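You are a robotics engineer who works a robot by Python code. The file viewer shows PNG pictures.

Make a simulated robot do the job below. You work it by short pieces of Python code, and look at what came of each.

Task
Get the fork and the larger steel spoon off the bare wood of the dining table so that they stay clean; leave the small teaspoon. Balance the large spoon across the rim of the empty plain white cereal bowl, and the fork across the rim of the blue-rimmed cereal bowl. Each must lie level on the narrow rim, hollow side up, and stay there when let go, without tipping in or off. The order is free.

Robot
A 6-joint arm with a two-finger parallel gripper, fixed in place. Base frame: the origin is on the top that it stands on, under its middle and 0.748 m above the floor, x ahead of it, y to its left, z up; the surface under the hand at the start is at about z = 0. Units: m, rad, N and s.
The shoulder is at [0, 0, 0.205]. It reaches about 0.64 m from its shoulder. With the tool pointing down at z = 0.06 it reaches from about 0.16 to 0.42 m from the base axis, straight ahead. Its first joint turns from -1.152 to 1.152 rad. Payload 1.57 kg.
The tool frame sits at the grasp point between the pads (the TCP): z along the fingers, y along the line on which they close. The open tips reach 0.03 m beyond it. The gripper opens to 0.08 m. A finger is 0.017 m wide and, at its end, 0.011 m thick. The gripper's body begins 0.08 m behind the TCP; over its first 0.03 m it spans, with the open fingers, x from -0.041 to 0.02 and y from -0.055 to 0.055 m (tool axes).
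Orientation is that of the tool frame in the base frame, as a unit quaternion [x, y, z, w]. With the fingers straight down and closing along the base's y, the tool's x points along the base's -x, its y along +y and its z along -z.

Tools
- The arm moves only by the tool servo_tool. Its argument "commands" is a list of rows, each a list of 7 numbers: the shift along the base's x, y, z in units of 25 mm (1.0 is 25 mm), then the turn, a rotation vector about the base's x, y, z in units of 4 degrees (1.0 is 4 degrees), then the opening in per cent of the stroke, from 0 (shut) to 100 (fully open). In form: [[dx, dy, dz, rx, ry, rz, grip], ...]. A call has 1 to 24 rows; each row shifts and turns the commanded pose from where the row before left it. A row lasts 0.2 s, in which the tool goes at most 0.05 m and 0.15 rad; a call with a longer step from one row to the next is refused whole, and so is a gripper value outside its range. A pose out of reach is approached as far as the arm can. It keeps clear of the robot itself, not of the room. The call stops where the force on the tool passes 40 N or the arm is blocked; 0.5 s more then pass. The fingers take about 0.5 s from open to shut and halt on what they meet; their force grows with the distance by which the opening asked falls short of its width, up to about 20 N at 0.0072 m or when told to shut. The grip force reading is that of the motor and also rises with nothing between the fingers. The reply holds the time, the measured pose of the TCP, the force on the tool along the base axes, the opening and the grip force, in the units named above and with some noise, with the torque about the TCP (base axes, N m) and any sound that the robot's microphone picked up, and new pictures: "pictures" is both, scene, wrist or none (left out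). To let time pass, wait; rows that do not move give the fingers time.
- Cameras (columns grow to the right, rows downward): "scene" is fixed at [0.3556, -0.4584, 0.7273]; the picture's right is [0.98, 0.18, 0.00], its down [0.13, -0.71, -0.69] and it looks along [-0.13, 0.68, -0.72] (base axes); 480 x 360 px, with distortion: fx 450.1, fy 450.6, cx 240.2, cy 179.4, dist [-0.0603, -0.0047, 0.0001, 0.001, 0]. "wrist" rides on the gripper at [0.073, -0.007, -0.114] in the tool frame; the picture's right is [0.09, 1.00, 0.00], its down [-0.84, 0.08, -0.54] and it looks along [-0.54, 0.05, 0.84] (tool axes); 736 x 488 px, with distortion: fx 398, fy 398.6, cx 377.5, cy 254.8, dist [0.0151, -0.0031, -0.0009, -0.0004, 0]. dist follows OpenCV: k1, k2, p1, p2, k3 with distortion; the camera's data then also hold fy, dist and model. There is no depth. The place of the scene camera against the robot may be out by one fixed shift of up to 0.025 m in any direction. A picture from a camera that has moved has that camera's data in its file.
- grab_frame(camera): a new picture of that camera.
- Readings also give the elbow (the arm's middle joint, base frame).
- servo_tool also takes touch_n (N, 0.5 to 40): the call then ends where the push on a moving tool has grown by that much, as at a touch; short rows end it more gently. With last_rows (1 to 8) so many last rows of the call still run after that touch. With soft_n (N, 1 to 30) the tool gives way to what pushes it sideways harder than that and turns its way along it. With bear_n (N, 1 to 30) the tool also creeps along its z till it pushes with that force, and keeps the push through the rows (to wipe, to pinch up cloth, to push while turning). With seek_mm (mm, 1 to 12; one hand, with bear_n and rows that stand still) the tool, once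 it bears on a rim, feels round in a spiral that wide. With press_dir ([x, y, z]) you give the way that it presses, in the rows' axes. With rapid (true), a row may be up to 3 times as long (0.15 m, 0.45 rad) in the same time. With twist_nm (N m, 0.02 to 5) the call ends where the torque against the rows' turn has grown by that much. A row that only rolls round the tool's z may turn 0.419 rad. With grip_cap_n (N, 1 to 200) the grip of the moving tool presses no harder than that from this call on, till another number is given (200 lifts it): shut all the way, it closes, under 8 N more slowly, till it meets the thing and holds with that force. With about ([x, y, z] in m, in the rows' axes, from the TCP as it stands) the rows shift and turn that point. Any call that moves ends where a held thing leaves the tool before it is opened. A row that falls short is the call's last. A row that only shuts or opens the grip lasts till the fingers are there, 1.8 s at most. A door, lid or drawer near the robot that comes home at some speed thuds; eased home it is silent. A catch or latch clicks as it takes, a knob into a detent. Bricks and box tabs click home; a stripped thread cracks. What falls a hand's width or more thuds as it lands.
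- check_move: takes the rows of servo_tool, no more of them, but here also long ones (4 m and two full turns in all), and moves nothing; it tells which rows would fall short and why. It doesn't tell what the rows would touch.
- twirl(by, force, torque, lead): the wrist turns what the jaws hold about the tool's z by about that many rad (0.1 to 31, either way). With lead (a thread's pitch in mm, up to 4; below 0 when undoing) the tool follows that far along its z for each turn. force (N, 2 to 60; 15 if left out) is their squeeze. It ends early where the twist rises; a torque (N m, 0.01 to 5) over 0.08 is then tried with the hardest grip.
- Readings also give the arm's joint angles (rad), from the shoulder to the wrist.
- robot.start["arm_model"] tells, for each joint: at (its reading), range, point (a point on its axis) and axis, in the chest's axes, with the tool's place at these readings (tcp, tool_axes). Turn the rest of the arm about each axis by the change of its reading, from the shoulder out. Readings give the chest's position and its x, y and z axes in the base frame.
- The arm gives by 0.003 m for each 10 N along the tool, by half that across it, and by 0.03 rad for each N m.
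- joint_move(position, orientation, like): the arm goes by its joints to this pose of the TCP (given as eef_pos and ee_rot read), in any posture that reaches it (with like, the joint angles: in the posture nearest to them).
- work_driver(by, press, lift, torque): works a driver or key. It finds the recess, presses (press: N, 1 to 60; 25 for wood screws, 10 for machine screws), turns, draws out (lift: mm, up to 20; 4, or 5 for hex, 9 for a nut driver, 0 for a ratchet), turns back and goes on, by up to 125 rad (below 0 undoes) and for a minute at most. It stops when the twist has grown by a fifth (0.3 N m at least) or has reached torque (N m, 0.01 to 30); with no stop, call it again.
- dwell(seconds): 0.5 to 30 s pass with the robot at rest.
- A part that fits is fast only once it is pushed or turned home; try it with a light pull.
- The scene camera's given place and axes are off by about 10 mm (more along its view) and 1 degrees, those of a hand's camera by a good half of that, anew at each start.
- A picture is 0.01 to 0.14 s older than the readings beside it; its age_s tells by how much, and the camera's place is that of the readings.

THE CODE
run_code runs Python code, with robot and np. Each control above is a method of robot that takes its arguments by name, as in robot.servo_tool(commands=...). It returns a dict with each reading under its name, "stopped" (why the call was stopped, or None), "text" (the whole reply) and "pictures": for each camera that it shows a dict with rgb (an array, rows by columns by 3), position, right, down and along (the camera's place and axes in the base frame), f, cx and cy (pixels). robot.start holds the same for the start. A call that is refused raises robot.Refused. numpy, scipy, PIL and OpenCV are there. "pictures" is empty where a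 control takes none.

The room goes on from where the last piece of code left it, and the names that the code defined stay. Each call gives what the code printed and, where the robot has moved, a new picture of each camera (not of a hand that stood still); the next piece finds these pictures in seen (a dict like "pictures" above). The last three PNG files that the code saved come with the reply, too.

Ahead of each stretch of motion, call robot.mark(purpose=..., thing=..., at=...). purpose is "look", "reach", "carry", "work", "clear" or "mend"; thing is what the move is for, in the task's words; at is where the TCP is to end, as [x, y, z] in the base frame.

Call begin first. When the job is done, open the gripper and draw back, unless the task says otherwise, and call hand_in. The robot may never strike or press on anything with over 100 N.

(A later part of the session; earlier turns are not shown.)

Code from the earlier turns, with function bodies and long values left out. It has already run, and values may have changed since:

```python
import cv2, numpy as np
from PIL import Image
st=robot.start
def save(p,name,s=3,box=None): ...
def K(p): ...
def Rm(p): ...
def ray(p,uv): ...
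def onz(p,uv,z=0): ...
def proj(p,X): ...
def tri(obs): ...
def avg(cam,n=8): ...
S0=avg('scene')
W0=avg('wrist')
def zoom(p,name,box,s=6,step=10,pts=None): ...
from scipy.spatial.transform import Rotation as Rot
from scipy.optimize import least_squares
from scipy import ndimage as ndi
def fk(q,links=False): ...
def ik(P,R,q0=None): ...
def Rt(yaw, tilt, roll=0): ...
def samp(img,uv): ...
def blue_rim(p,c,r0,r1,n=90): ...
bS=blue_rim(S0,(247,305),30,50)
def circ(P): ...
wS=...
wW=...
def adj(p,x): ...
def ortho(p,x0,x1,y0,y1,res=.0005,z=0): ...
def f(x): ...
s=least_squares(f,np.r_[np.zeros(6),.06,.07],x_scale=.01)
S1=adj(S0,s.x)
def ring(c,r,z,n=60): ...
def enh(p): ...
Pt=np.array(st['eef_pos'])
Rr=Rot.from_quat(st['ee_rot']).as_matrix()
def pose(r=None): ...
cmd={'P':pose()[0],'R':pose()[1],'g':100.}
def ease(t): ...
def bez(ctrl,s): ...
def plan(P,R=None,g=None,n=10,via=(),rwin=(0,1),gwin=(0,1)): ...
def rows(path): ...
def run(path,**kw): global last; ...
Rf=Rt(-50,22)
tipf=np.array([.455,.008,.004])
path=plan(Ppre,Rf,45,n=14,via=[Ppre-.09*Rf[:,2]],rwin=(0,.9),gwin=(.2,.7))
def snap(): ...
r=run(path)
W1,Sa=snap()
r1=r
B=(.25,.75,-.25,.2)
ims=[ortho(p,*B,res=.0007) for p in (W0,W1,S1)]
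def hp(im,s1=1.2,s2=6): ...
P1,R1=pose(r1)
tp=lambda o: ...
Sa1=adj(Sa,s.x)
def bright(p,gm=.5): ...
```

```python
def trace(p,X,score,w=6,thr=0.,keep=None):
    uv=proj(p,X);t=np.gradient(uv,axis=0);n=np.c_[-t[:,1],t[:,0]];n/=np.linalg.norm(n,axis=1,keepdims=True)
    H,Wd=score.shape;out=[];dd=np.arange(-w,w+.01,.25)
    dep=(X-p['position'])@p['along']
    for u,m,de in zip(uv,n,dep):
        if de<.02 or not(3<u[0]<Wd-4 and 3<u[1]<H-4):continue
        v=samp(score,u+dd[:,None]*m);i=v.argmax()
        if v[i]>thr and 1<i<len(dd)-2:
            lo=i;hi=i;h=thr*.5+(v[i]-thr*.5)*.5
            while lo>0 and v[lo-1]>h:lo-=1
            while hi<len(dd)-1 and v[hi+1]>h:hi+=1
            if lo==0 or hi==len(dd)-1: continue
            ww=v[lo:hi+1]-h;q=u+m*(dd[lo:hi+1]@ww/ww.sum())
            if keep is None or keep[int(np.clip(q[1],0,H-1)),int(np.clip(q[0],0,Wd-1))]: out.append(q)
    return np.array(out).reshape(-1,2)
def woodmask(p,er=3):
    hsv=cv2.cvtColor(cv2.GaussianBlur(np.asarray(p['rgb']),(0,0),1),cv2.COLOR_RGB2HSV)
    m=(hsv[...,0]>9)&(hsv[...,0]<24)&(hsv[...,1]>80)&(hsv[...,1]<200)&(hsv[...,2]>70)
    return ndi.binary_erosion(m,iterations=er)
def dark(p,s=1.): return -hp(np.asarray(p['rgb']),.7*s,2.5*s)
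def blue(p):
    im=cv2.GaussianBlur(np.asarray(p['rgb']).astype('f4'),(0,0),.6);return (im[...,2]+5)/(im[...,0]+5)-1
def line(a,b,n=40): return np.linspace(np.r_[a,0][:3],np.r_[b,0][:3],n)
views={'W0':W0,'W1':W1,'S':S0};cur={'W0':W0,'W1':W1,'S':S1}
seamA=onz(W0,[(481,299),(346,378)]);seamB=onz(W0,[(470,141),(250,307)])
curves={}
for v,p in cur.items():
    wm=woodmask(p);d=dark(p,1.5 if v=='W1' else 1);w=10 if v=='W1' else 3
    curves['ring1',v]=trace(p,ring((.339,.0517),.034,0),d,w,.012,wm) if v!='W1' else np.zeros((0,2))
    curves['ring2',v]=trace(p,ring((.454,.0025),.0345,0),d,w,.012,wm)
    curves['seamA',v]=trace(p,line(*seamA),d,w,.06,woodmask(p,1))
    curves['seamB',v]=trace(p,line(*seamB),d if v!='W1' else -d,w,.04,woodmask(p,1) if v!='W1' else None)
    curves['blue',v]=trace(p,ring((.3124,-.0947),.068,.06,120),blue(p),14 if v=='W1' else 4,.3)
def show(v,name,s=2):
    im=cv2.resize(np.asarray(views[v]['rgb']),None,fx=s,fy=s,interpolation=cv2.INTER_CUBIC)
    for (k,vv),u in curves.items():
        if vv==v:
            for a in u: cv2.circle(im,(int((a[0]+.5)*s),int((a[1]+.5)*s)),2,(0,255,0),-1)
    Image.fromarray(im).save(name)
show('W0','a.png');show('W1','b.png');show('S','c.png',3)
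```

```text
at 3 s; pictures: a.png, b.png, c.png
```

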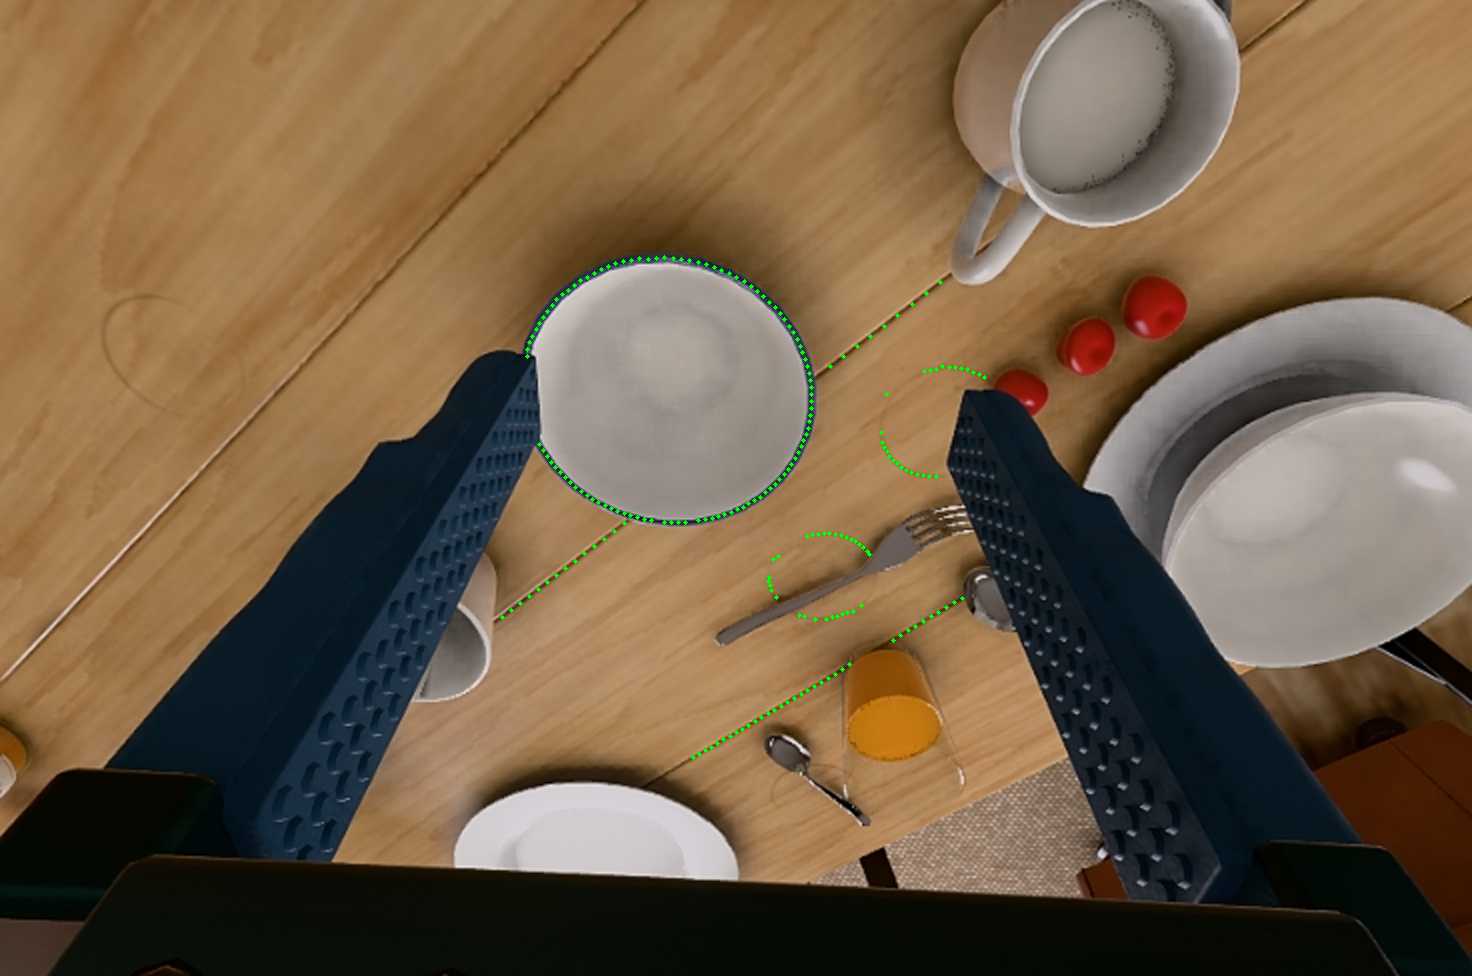

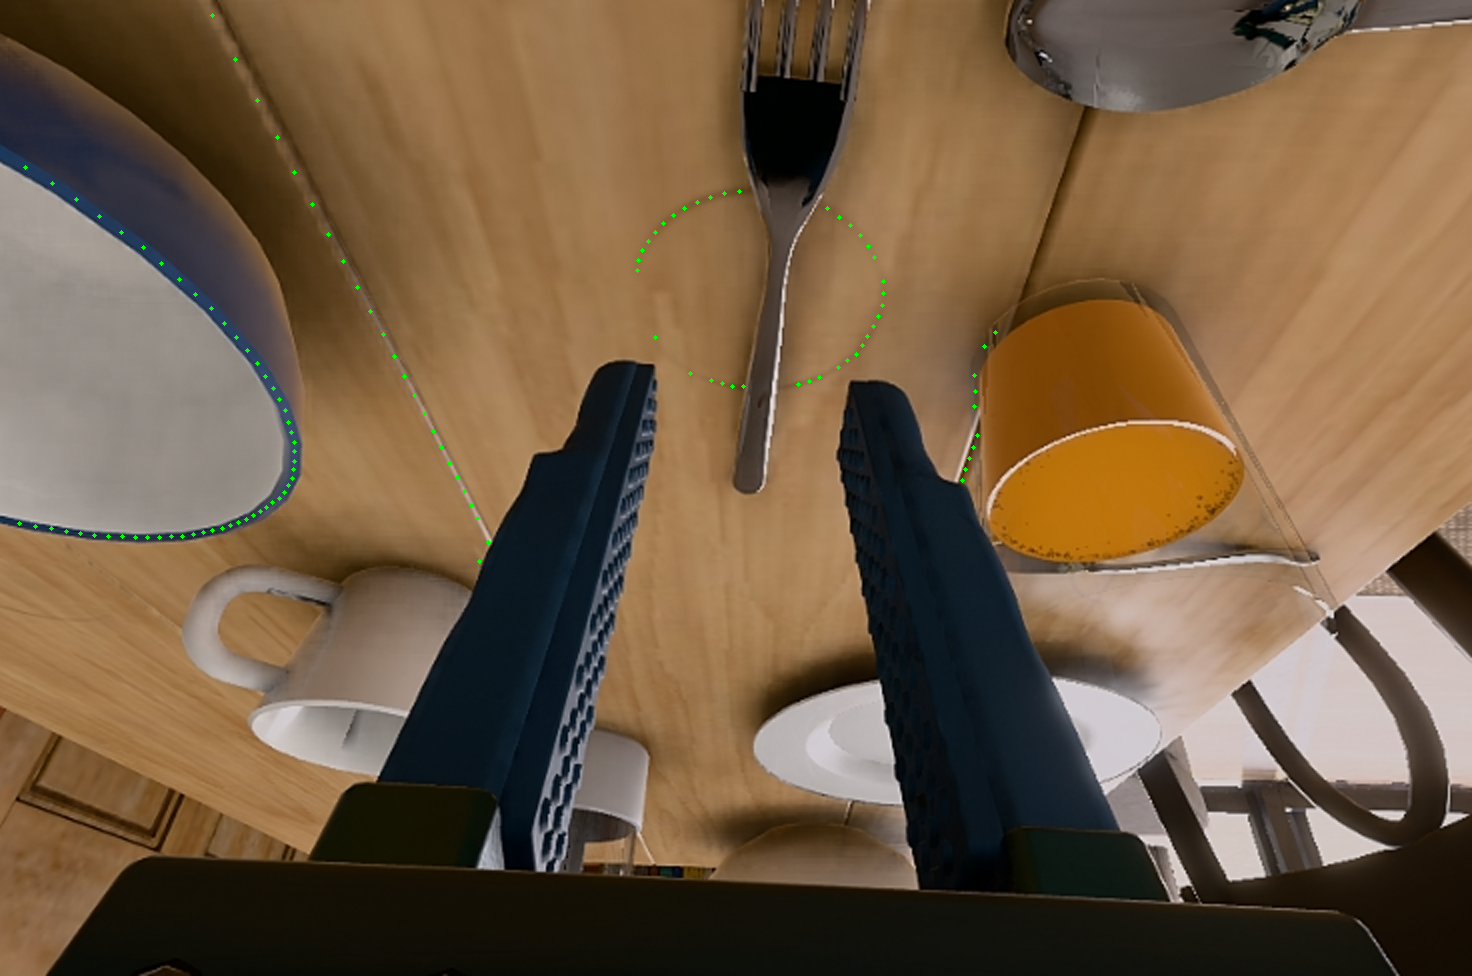

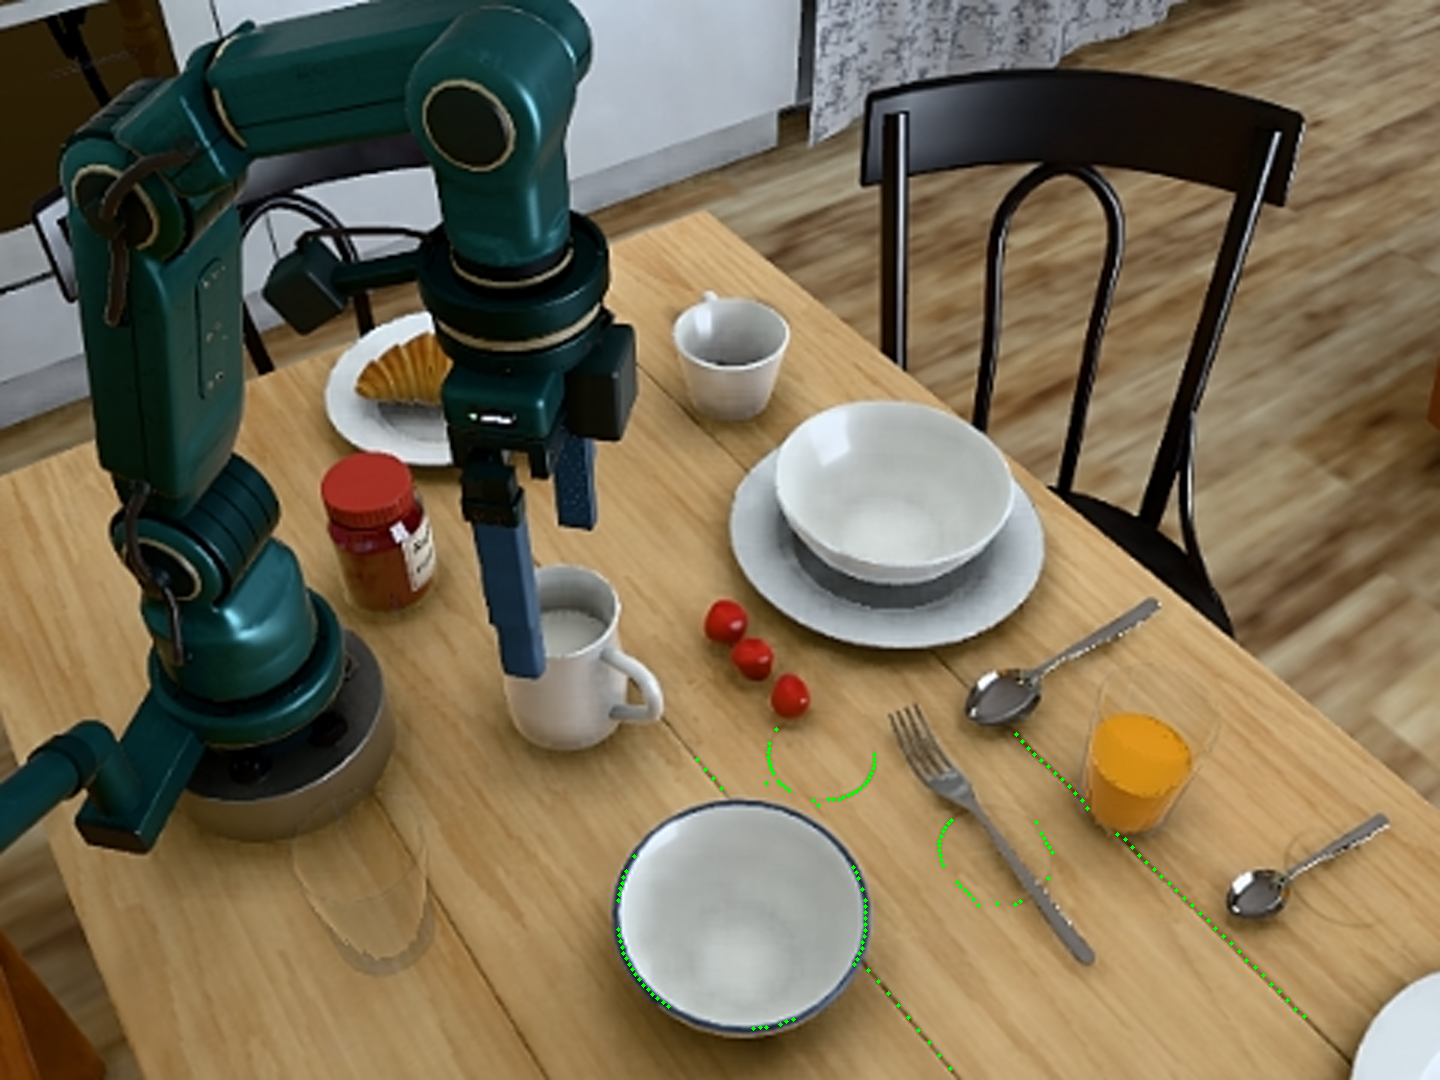

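```python
curves['blue','S']=bS;curves['white','S']=wS;curves['white','W0']=wW
curves['seamA','W1']=trace(W1,line(*onz(W1,[(541,62),(514,138)]),12),dark(W1,2),6,.05)
curves['seamB','W1']=curves['seamB','W1'][1:-2]
MP=np.array([.0732,-.0073,-.1143]);MR=Rot.from_matrix([Rm(W1)@R1,Rm(W0)@Rr]).mean().as_matrix()  # nominal mount
def toolof(w):
    R=Rm(w).T@MR;U,_,V=np.linalg.svd(R);R=U@V
    return w['position']-R@MP,R
def wadj(w,x,e=np.zeros(6)):
    M=Rm(w).T;return adj(w,np.r_[M@x[:3],M@x[3:6]]+e)
tipobs=[('W0',.0799,-1,1,(267.2,177.6)),('W0',.0799,1,1,(482.2,194.8)),('W0',.0799,1,-1,(473.2,232)),('W0',.0799,-1,-1,(269.8,217.5)),
('W1',.0354,-1,1,(326.6,181.8)),('W1',.0354,1,1,(424.8,190.3)),('W1',.0354,1,-1,(418.6,228.5))]
stip=[('W0',.0799,1,1,(185.5,174.7)),('W0',.0799,1,-1,(197,176)),('W1',.0354,1,1,(330.7,243.3)),('W1',.0354,1,-1,(336.5,247.5))]
points={'tom1':{'S':(241.3,206.5),'W0':(577.2,153.7)},'tom2':{'S':(250.4,219),'W0':(543,173)},
'root':{'S':(312.3,257.5),'W0':(455.5,267.5),'W1':(400,39)},'fend':{'S':(362.8,320.8),'W0':(358,320.6),'W1':(373.5,246.3)},'tsp':{'S':(461.7,272.2),'W0':(433.5,411.7),'W1':(660,279)}}
shape0={'ring1':[.339,.0517,.034],'ring2':[.454,.0025,.0345],'blue':[.3124,-.0947,.068,.06],'white':[.36,.255,.083,.067],'seamA':[.0,.0],'seamB':[0.,0.]}
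for k,sm in(('seamA',seamA),('seamB',seamB)):
    d=sm[1]-sm[0];a=np.arctan2(d[0],-d[1]);shape0[k]=[a,np.cos(a)*sm[0,0]+np.sin(a)*sm[0,1]]
sig={'ring1':.5,'ring2':.5,'blue':.7,'white':1.,'seamA':2.,'seamB':2.}
def solve(verbose=True):
    global cal,C
    names={'w':np.zeros(6),'s':np.zeros(6),'tip':np.array([.0085,.0006,.03]),'tz':np.zeros(1)}
    names.update({k:np.array(v,float) for k,v in shape0.items()})
    for v in views:
        if v!='S': names['e'+v]=np.zeros(6)
    sl={};i=0
    for k,v in names.items(): sl[k]=slice(i,i+len(v));i+=len(v)
    def cams(x): return {v:(adj(p,x[sl['s']]) if v=='S' else wadj(p,x[sl['w']],x[sl['e'+v]])) for v,p in views.items()}
    def f(x,det=False):
        C=cams(x);o={};tz=x[sl['tz']][0]
        for (k,v),u in curves.items():
            if len(u)==0: continue
            sh=x[sl[k]];z=sh[3] if len(sh)==4 else tz
            def g(u):
                P=onz(C[v],u,z)
                return P[:,0]*np.cos(sh[0])+P[:,1]*np.sin(sh[0])-sh[1] if len(sh)==2 else np.linalg.norm(P[:,:2]-sh[:2],axis=1)-sh[2]
            d=g(u);gr=np.hypot(g(u+[1,0])-d,g(u+[0,1])-d)
            o[k,v]=d/gr/sig[k]*min(1,np.sqrt(20/len(u)))
        t=x[sl['tip']]
        for nm,L in(('tipw',tipobs),('tips',stip)):
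            rr=[]
            for v,op,sy,sx,uv in L:
                P,R=toolof(adj(views[v],x[sl['e'+v]]));X=P+R@[sx*t[0],sy*(op/2+t[1]),t[2]]
                rr+=list((proj(C[v if nm=='tipw' else 'S'],X)[0]-uv)/.6)
            o[nm]=np.array(rr)
        for k,ob in points.items():
            X,_=tri([(C[v],uv) for v,uv in ob.items()]);o[k]=np.concatenate([(proj(C[v],X)[0]-uv)/.8 for v,uv in ob.items()])
        o['pw']=x[sl['w']]/np.r_[.004,.004,.006,.01,.01,.01];o['ps']=x[sl['s']]/np.r_[[.016]*3,[.015]*3]
        o['pt']=(t-names['tip'])/[.0005,.0005,.001];o['tz']=x[sl['tz']]/.001
        for v in views:
            if v!='S':o['e'+v]=x[sl['e'+v]]/np.r_[[.0007]*3,[.002]*3]
        return o if det else np.concatenate(list(o.values()))
    s=least_squares(f,np.concatenate(list(names.values())),x_scale=.01,loss='soft_l1',f_scale=1.5)
    cal={k:s.x[v] for k,v in sl.items()};C=cams(s.x)
    sd=np.sqrt(np.diag(np.linalg.inv(s.jac.T@s.jac)))
    if verbose:
        for k in cal: print(k,cal[k],'+-',sd[sl[k]])
        print({k:round(float(np.sqrt((v**2).mean())),2) for k,v in f(s.x,True).items()})
        for k,ob in points.items(): print(k,tri([(C[v],uv) for v,uv in ob.items()]))
solve()
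print(toolof(W0)[0]-Pt,toolof(W1)[0]-P1)
```

```text
w [ 0.0022  0.0029  0.0057 -0.0013 -0.0017  0.0098] +- [0.0005 0.0006 0.001  0.0026 0.0029 0.0022]
s [ 0.0072  0.0056 -0.0037  0.0027 -0.011  -0.0087] +- [0.0029 0.0025 0.003  0.0035 0.0031 0.0037]
tip [0.0083 0.0009 0.0296] +- [0.0001 0.0002 0.0008]
tz [-0.] +- [0.0008]
ring1 [0.3462 0.0567 0.0342] +- [0.0008 0.0009 0.0002]
ring2 [0.4601 0.0038 0.0342] +- [0.0009 0.0008 0.0002]
blue [ 0.3176 -0.0923  0.0679  0.0586] +- [0.0008 0.0007 0.0002 0.0008]
white [0.3686 0.2557 0.0831 0.0651] +- [0.0014 0.0022 0.0005 0.002 ]
seamA [0.7851 0.4006] +- [0.0066 0.0021]
seamB [0.7846 0.217 ] +- [0.0045 0.0015]
eW0 [ 0.0002 -0.0003  0.0003 -0.0006 -0.0005  0.0014] +- [0.0007 0.0007 0.0007 0.0019 0.0017 0.0019]
eW1 [-0.0002  0.0003 -0.0003  0.0017 -0.0007 -0.0027] +- [0.0007 0.0007 0.0006 0.002  0.0017 0.0023]
{('ring1', 'W0'): 0.96, ('ring2', 'W0'): 0.51, ('seamA', 'W0'): 0.07, ('seamB', 'W0'): 0.07, ('blue', 'W0'): 0.14, ('ring2', 'W1'): 0.69, ('seamA', 'W1'): 0.06, ('seamB', 'W1'): 0.19, ('blue', 'W1'): 0.38, ('ring1', 'S'): 1.13, ('ring2', 'S'): 0.99, ('seamA', 'S'): 0.11, ('seamB', 'S'): 0.13, ('blue', 'S'): 0.16, ('white', 'S'): 0.36, ('white', 'W0'): 0.49, 'tipw': 0.42, 'tips': 0.33, 'tom1': 0.18, 'tom2': 0.03, 'root': 1.11, 'fend': 0.46, 'tsp': 0.52, 'pw': 0.67, 'ps': 0.46, 'pt': 0.43, 'tz': 0.01, 'eW0': 0.43, 'eW1': 0.71}
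tom1 (array([0.2675, 0.1447, 0.0157]), [array([-0.1,  0.1]), array([0.2, 0.2])])
tom2 (array([0.2909, 0.1186, 0.0121]), [array([-0.,  0.]), array([0., 0.])])
root (array([0.4221, 0.0543, 0.0026]), [array([0.2, 0.1]), array([0.3, 0.4]), array([-1.7, -1.3])])
fend (array([ 0.5176, -0.0607,  0.0024]), [array([ 0.4, -0.2]), array([-0. , -0.2]), array([-0.7, -0.2])])
tsp (array([0.7058, 0.0721, 0.001 ]), [array([ 0.1, -0.2]), array([0.2, 0.2]), array([-0.9, -0.4])])
[-0.0015  0.0003  0.0003] [ 0.     -0.0003  0.0004]
at 3 s; pictures: none, as the robot has not moved
```

```python
def steel(p):
    im=np.asarray(p['rgb']).astype('f4');return (im[...,0]-im[...,2])/(im[...,0]+im[...,2]+20)
def edges(p,X,nrm,w,sc=None):
    # lateral extent (m) of the steel about X along nrm, as seen in p
    sc=steel(p) if sc is None else sc
    dd=np.linspace(-w,w,201);uv=proj(p,X+dd[:,None]*nrm);v=samp(sc,uv)
    bg=np.median(np.r_[v[:20],v[-20:]]);m=v<(bg+np.percentile(v,10))/2
    lab,n=ndi.label(ndi.binary_closing(m,iterations=4))
    if n==0:return np.nan,np.nan
    k=np.argmax(ndi.sum(m,lab,range(1,n+1)))+1;ii=np.where(lab==k)[0]
    return (dd[ii[0]]+dd[ii[-1]])/2,dd[ii[-1]]-dd[ii[0]]
A=onz(C['W1'],(400,39),.003)[0];E=onz(C['W1'],(373.5,246.3),.0024)[0]
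df=E-A;df[2]=0;Lf=np.linalg.norm(df);df/=Lf;nf=np.array([-df[1],df[0],0]);print(A,E,Lf,np.degrees(np.arctan2(df[1],df[0])))
def onplane(p,uv,A,n):
    d=ray(p,uv);o=p['position'];return o+d*(((A-o)@n)/(d@n))[:,None]
for s_ in np.arange(.005,.15,.008):
    X=A+s_*df;X[2]=.008;row=[s_]
    for v in('W1','W0','S'):
        c,w=edges(C[v],X,nf,.022);row+=[w]
        row+=[c] if v=='W1' else [onplane(C[v],proj(C[v],X+c*nf),A,nf)[0,2]]
    print(np.array(row)*1000)
T=onplane(C['S'],(300.3,235.7),A,nf)[0];print('tip',T,(T-A)@df)
```

```text
[0.4229 0.0546 0.003 ] [ 0.5181 -0.0605  0.0024] 0.14942544289153323 -50.38190374341983
[ 5.     22.44   -0.44   23.76    3.3774 23.76    4.6067]
[13.     20.46   -0.33   22.22    6.0119 22.      6.7485]
[21.      9.24    3.74   17.16    8.9155 15.84    8.4526]
[29.     10.78    0.55   10.78    9.9739 10.56   10.5715]
[37.      5.72    0.66    6.82   10.2745  7.26   11.6259]
[45.      4.84    0.66    5.94    9.9717  6.6    10.5701]
[53.      4.84    0.66    6.6     9.5172  7.26   10.358 ]
[61.      5.72    0.66    6.38    8.1496  7.26    8.6616]
[69.      6.38    0.55    7.04    7.6909  7.7     7.3838]
[77.      8.8    -0.      7.92    7.078   8.14    6.9564]
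[85.      9.68    0.      8.58    6.0016  8.8     6.7422]
[93.      9.9    -0.11    8.58    5.0743 10.12    6.314 ]
[101.       9.68     0.22     7.7      3.5197  10.56     6.3133]
[109.      10.12     0.22     8.36     3.0502   9.9      5.2416]
[117.      10.12     0.       7.92     1.4797  10.56     4.1668]
[125.       9.68     0.44     8.14     1.6361  11.44     3.7355]
[133.       9.68     0.44     8.58     1.6349  10.34     2.2238]
[141.       9.68    -0.88     7.92     2.7327   9.46     1.7902]
[149.       3.52   -19.36     3.74    -4.7646   8.58     4.379 ]
tip [0.3939 0.0896 0.0191] -0.04548518922522472
at 3 s; pictures: none, as the robot has not moved
```

```python
Rf=Rt(-50.4,22);tipf=A+.064*df+.0005*nf;tipf[2]=.0047
Pg=tipf-.03*Rf[:,2]+np.array([0,.0008,-.0006])
robot.mark(purpose='reach',thing='fork',at=[float(v) for v in Pg])
r=run(plan(Pg,Rf,30,n=8,gwin=(.1,.7)))
W2,Sb=snap();r2=r
def wc(w): return wadj(w,cal['w'])
def sc_(p): return adj(p,cal['s'])
P,R=toolof(W2);print('tip',P+.03*R[:,2],'want',tipf)
fp=np.array([A+s_*df+[0,0,z-A[2]] for s_,z in((0,.003),(.021,.0087),(.04,.0105),(.064,.0082),(.1,.005),(Lf,.0024))])
zoom(bright(W2,.7),'a.png',(230,0,530,330),4,step=20,pts=proj(wc(W2),fp))
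zoom(Sb,'b.png',(270,190,420,330),7)
```

```text
time_s: 5.4
eef_pos: [0.4568, 0.0151, 0.0353]
ee_rot: [0.418, 0.888, -0.084, 0.174]
contact_force: [-1.7, 1.3, 5.7]
torque: [-0.04, 0.13, -0.01]
opening: 0.0236
grip_force: 0.2
joint angles: [-0.279, 1.176, 0.0, 0.787, -0.412, 1.059, 1.34]
elbow: [0.21, 0.0607, 0.2705]
joints allow a turn about the tool's z of: [1.571, -4.363]
chest position: [-0.0002, -0.0003, 0.2053]
chest axes: [[1.0, 0.0, 0.0001], [0.0, 1.0, 0.0], [-0.0001, 0.0, 1.0]]
err [-0.0001  0.0001  0.0034] [-0.3463 -0.0098 -0.0561]
tip [0.4649 0.0059 0.0068] want [0.4641 0.0056 0.0047]
at 5 s; pictures: scene, wrist, a.png, b.png
```

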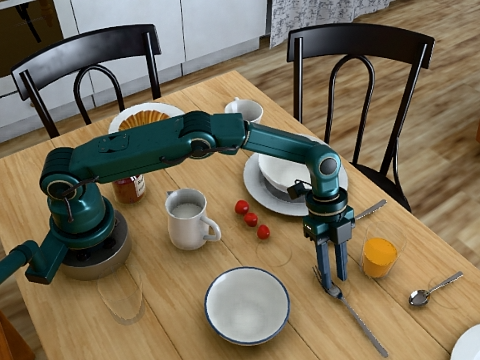

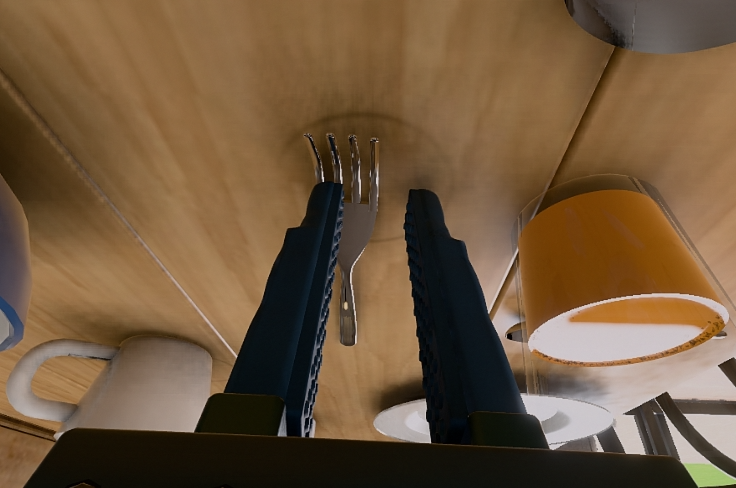

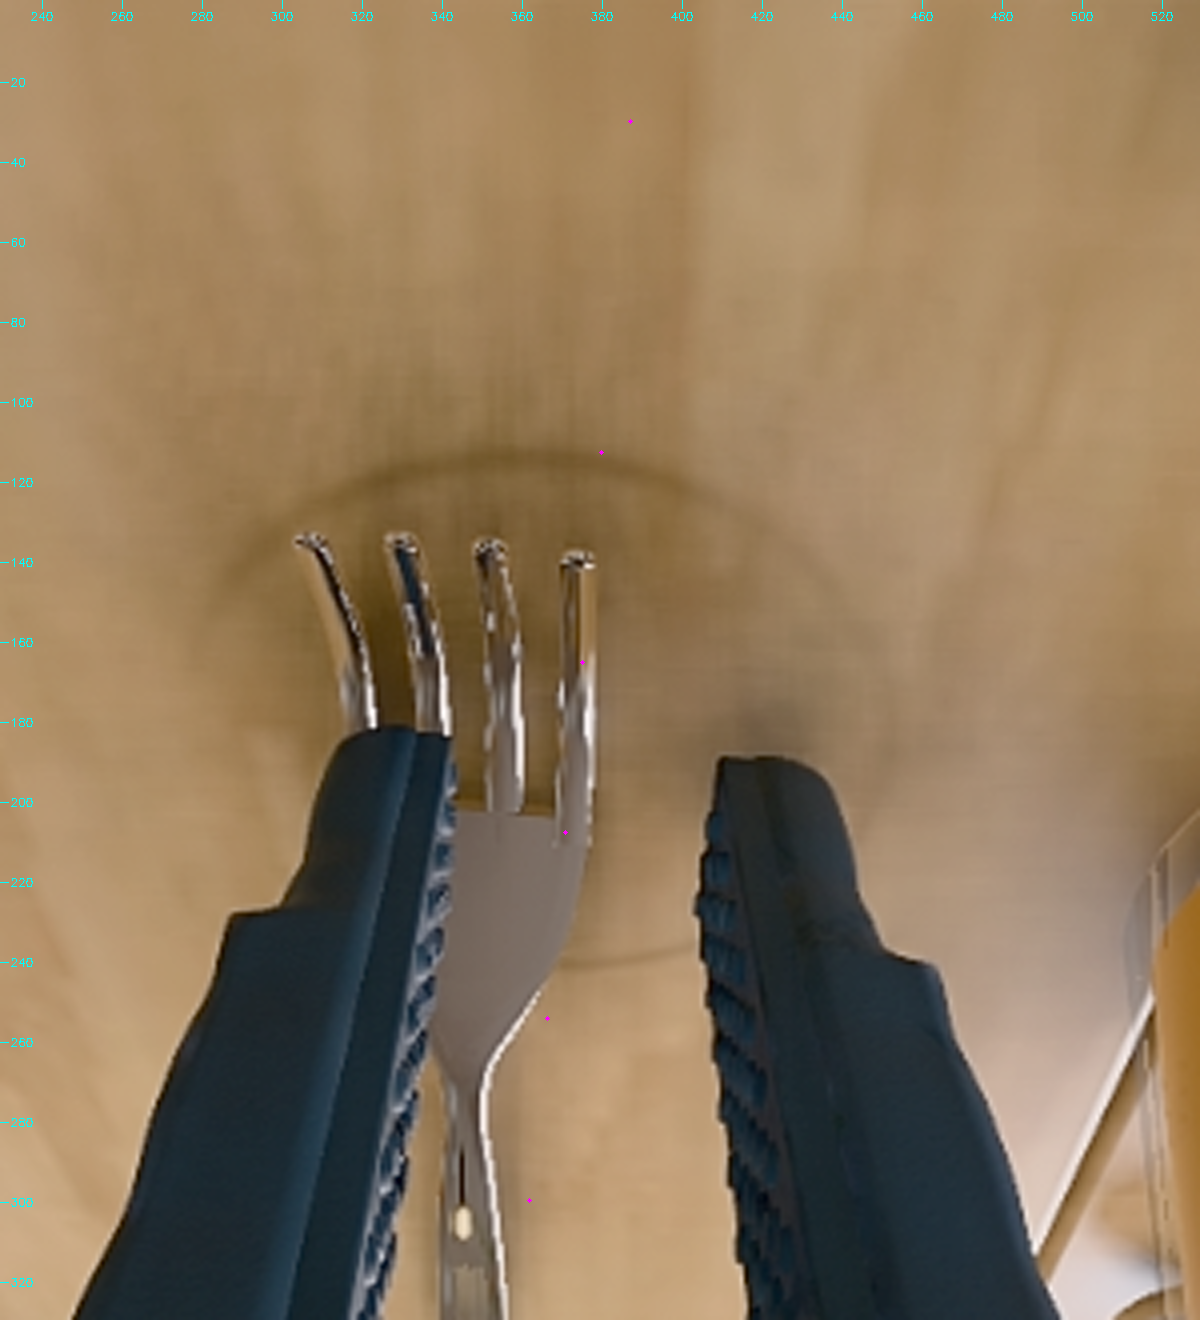

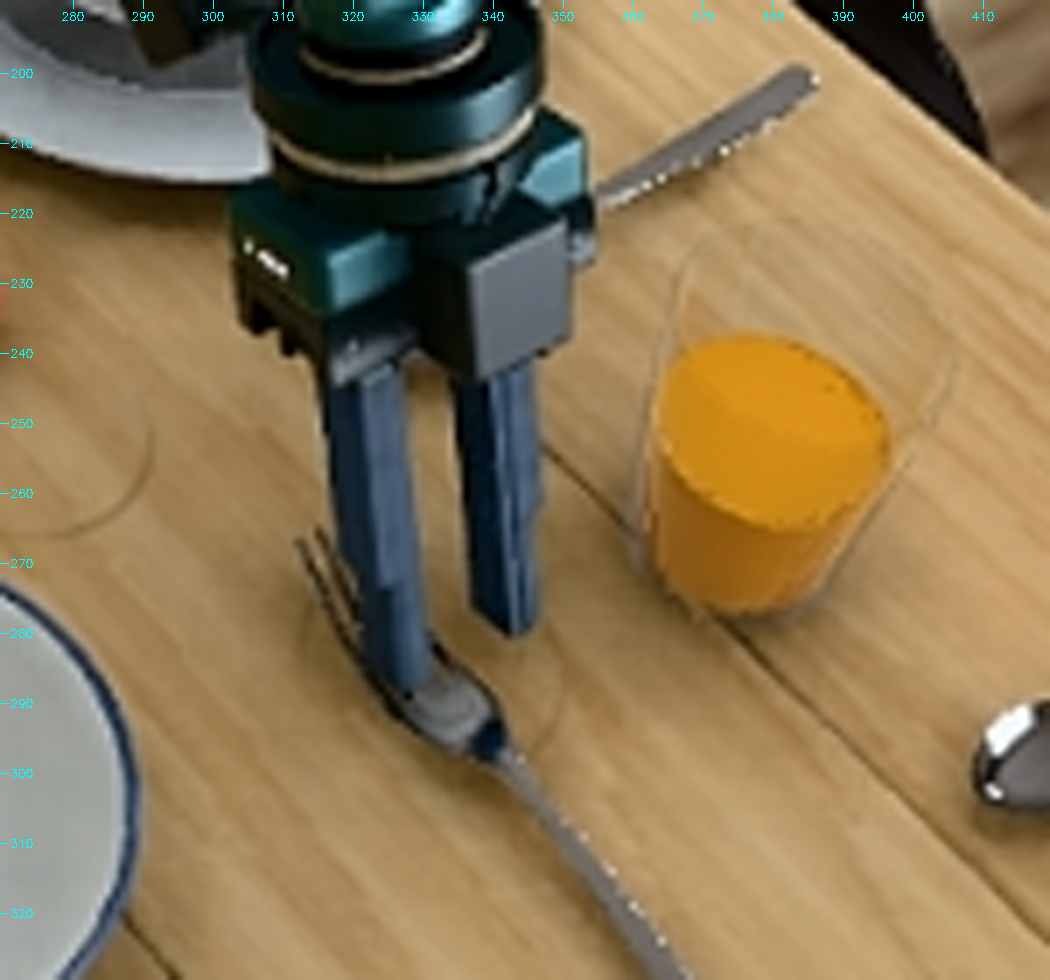

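```python
d=np.abs(S0['rgb'].astype(int)-Sb['rgb'].astype(int)).sum(2)
Image.fromarray(np.clip(d*2,0,255).astype('u1')).resize((1440,1080)).save('a.png')
zoom(bright(W2,.7),'b.png',(290,120,420,360),5)
zoom(Sb,'c.png',(295,250,410,360),9)
w2=wc(W2);sb=sc_(Sb)
print('tips',tri([(w2,(341,136.5)),(sb,(316.5,264.8))]))
print('end',tri([(w2,(348,346)),(sb,(386.5,356))]))
print('root',onz(w2,(346.5,202.2),.003),'end',onz(w2,(348,346),.0024),'neck',onz(w2,(345.5,275),.0105))
```

```text
tips (array([0.4294, 0.0293, 0.0175]), [array([-0.7, -0.4]), array([ 0.1, -0. ])])
end (array([ 0.5559, -0.1177,  0.003 ]), [array([-0.9, -0.5]), array([ 0.4, -0.2])])
root [[ 0.4585 -0.0038  0.003 ]] end [[ 0.5579 -0.1191  0.0024]] neck [[ 0.4865 -0.0367  0.0105]]
at 5 s; pictures: a.png, b.png, c.png
```

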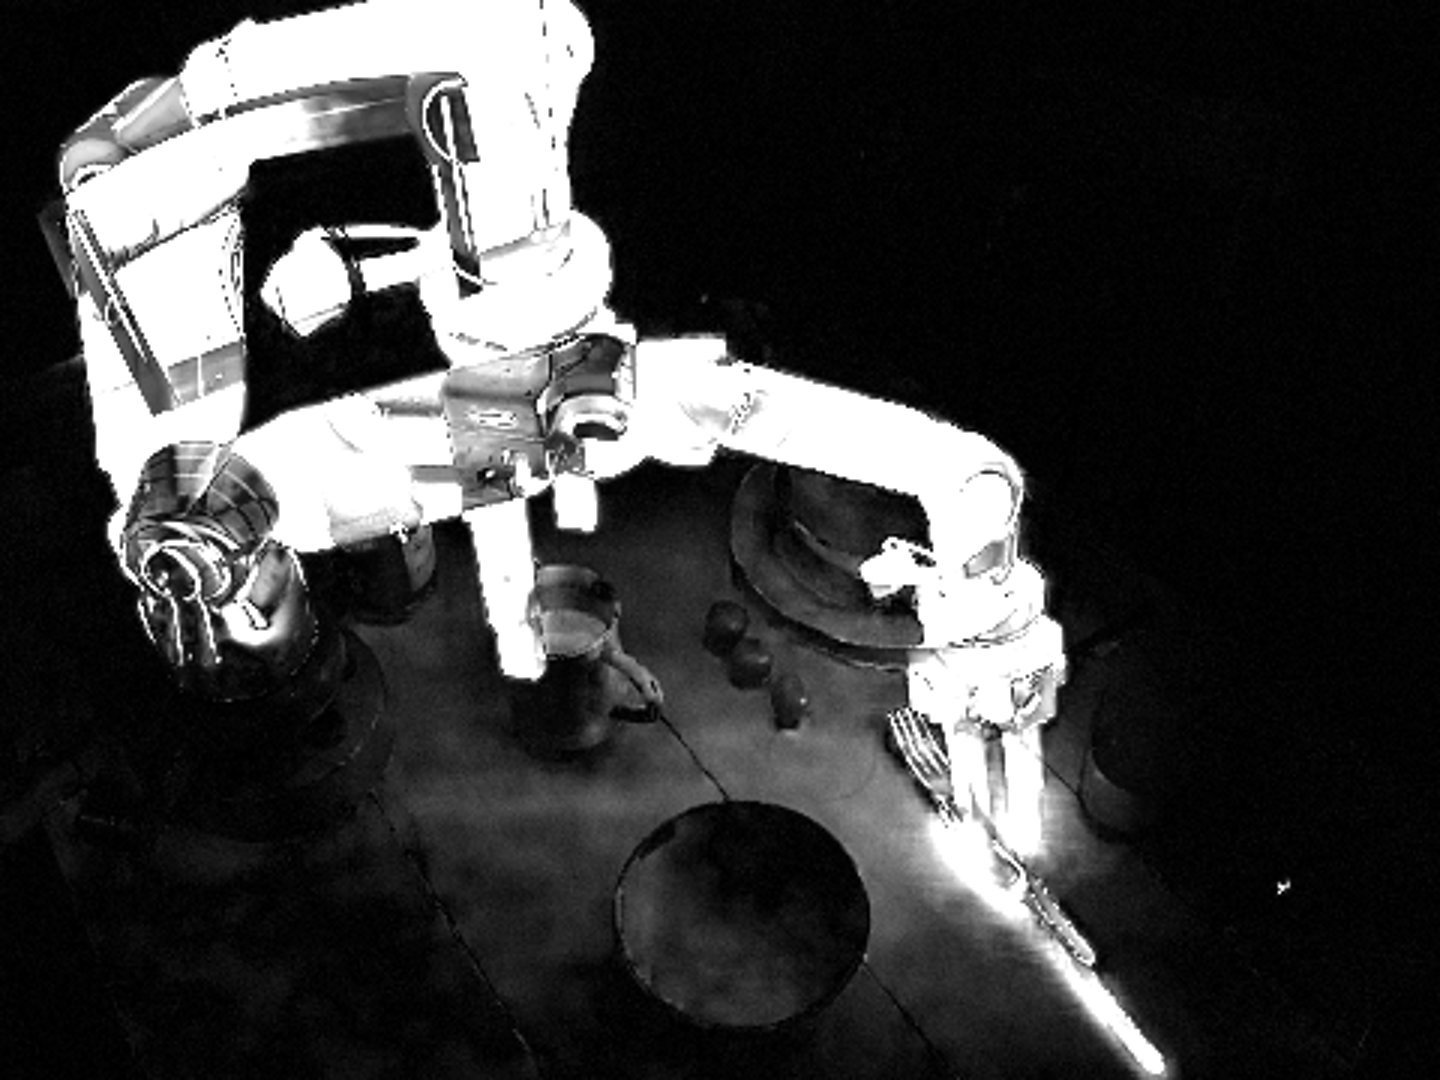

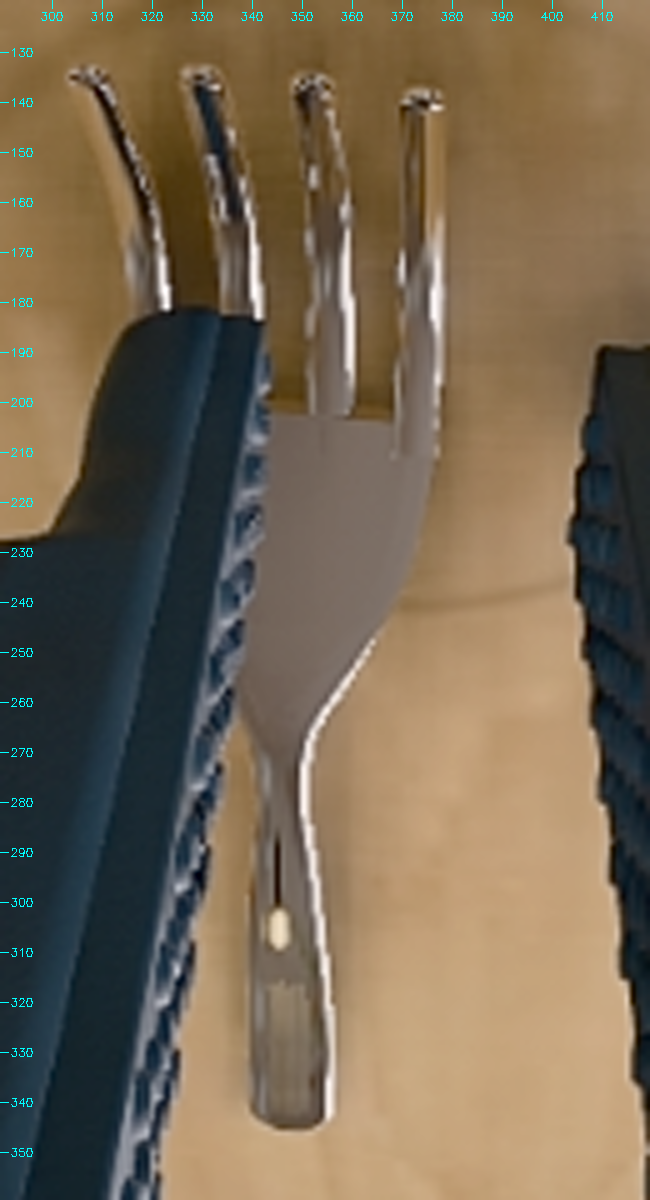

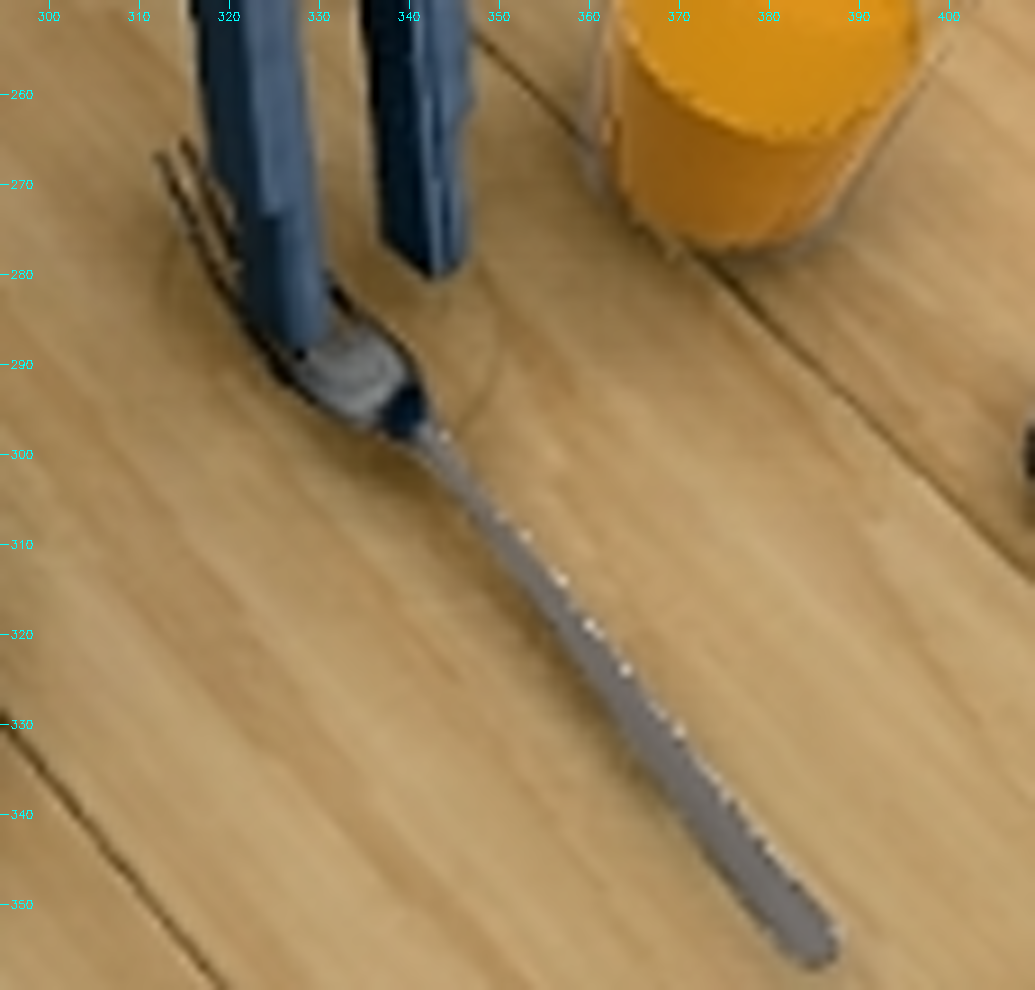

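```python
A=np.array([.4582,-.0035,.003]);yf=-49.3;df=np.array([np.cos(np.radians(yf)),np.sin(np.radians(yf)),0]);nf=np.array([-df[1],df[0],0])
tipf=A+.06*df;tipf[2]=.0058
for tl in (24,26,28,30,32,35):
    R=Rt(yf,tl);P=tipf-.03*R[:,2];q,e=ik(P,R,r2['joint angles']);print(tl,q,round(e,4),P+R@MP,robot.check_move(commands=rows([(P,R,30)]))['text'])
print('jug rim',tri([(C['S'],(186,203)),(C['W0'],(563,47))]))
```

```text
24 [-0.1486  1.4128  0.      0.3036 -0.3796  1.1984  1.1048] 0.0051 [0.4099 0.0414 0.1079] would fall short: row 1 (row 1: the arm is stretched; short by 0.019 m and 0.017 rad; no clear posture reaches the last pose from here; it does with the tool turned by [0.157, -0.175, 0.105] rad about the base axes)
26 [-0.1617  1.4191  0.      0.3108 -0.4153  1.188   1.1343] 0.0016 [0.4076 0.0441 0.1034] every row is in reach
28 [-0.174   1.3252  0.      0.5421 -0.4804  1.0617  1.2268] 0.0 [0.4055 0.0466 0.0988] every row is in reach
30 [-0.1858  1.2633  0.      0.7081 -0.5538  0.9663  1.3196] 0.0 [0.4034 0.049  0.0942] every row is in reach
32 [-0.1969  1.2254  0.      0.8238 -0.63    0.9001  1.4093] 0.0 [0.4014 0.0513 0.0894] every row is in reach
35 [-0.2119  1.1876  0.      0.9588 -0.7527  0.8285  1.5486] 0.0 [0.3987 0.0545 0.082 ] every row is in reach
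jug rim (array([0.1736, 0.0689, 0.0908]), [array([-1.1,  0.8]), array([1.7, 3.1])])
at 5 s; pictures: scene, wrist
```

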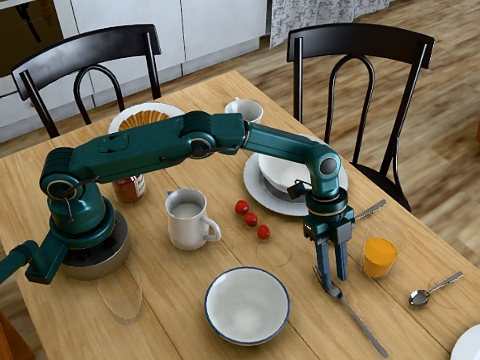

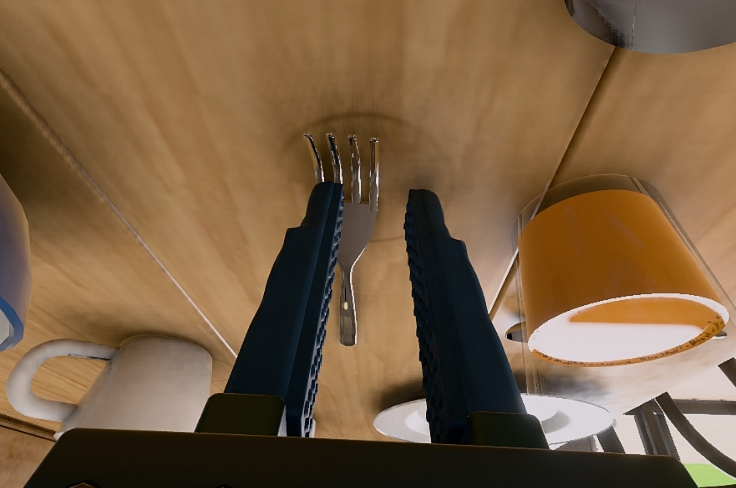

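```python
Rf=Rt(yf,30);tipf=A+.061*df;tipf[2]=.0055
Pg=tipf-.03*Rf[:,2];Ph=Pg+[0,0,.016]-.003*df
robot.mark(purpose='mend',thing='fork',at=[float(v) for v in Ph])
r=run(plan(Ph,Rf,30,n=8,via=[cmd['P']+[0,0,.035],Ph+[0,0,.012]-.015*df],rwin=(.15,.9)))
W3,Sc=snap();r3=r
P,R=toolof(W3);print('tip',P+.03*R[:,2],'want',tipf)
def forkpts(A,df): return np.array([A+s_*df+[0,0,z-.003] for s_,z in((-.0435,.0175),(0,.003),(.021,.0087),(.04,.0105),(.064,.0082),(.1,.005),(Lf,.0024))])
zoom(bright(W3,.7),'a.png',(230,0,530,330),4,step=20,pts=proj(wc(W3),forkpts(A,df)))
zoom(Sc,'b.png',(280,220,420,360),7,pts=proj(sc_(Sc),forkpts(A,df)))
```

```text
time_s: 7.4
eef_pos: [0.4864, -0.0368, 0.048]
ee_rot: [0.404, 0.878, -0.109, 0.233]
contact_force: [-0.2, 0.3, 0.4]
torque: [0.02, 0.01, 0.01]
opening: 0.0235
grip_force: 0.0
joint angles: [-0.19, 1.227, 0.0, 0.693, -0.534, 1.016, 1.29]
elbow: [0.218, 0.0419, 0.2582]
joints allow a turn about the tool's z of: [1.571, -4.189]
chest position: [-0.0002, -0.0003, 0.2053]
chest axes: [[1.0, 0.0, 0.0], [0.0, 1.0, 0.0], [0.0, 0.0, 1.0]]
err [ 0.0002 -0.0007  0.0005] [ 0.029   0.2618 -0.166 ]
tip [ 0.4963 -0.0483  0.0218] want [ 0.498  -0.0497  0.0055]
at 7 s; pictures: scene, wrist, a.png, b.png
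```

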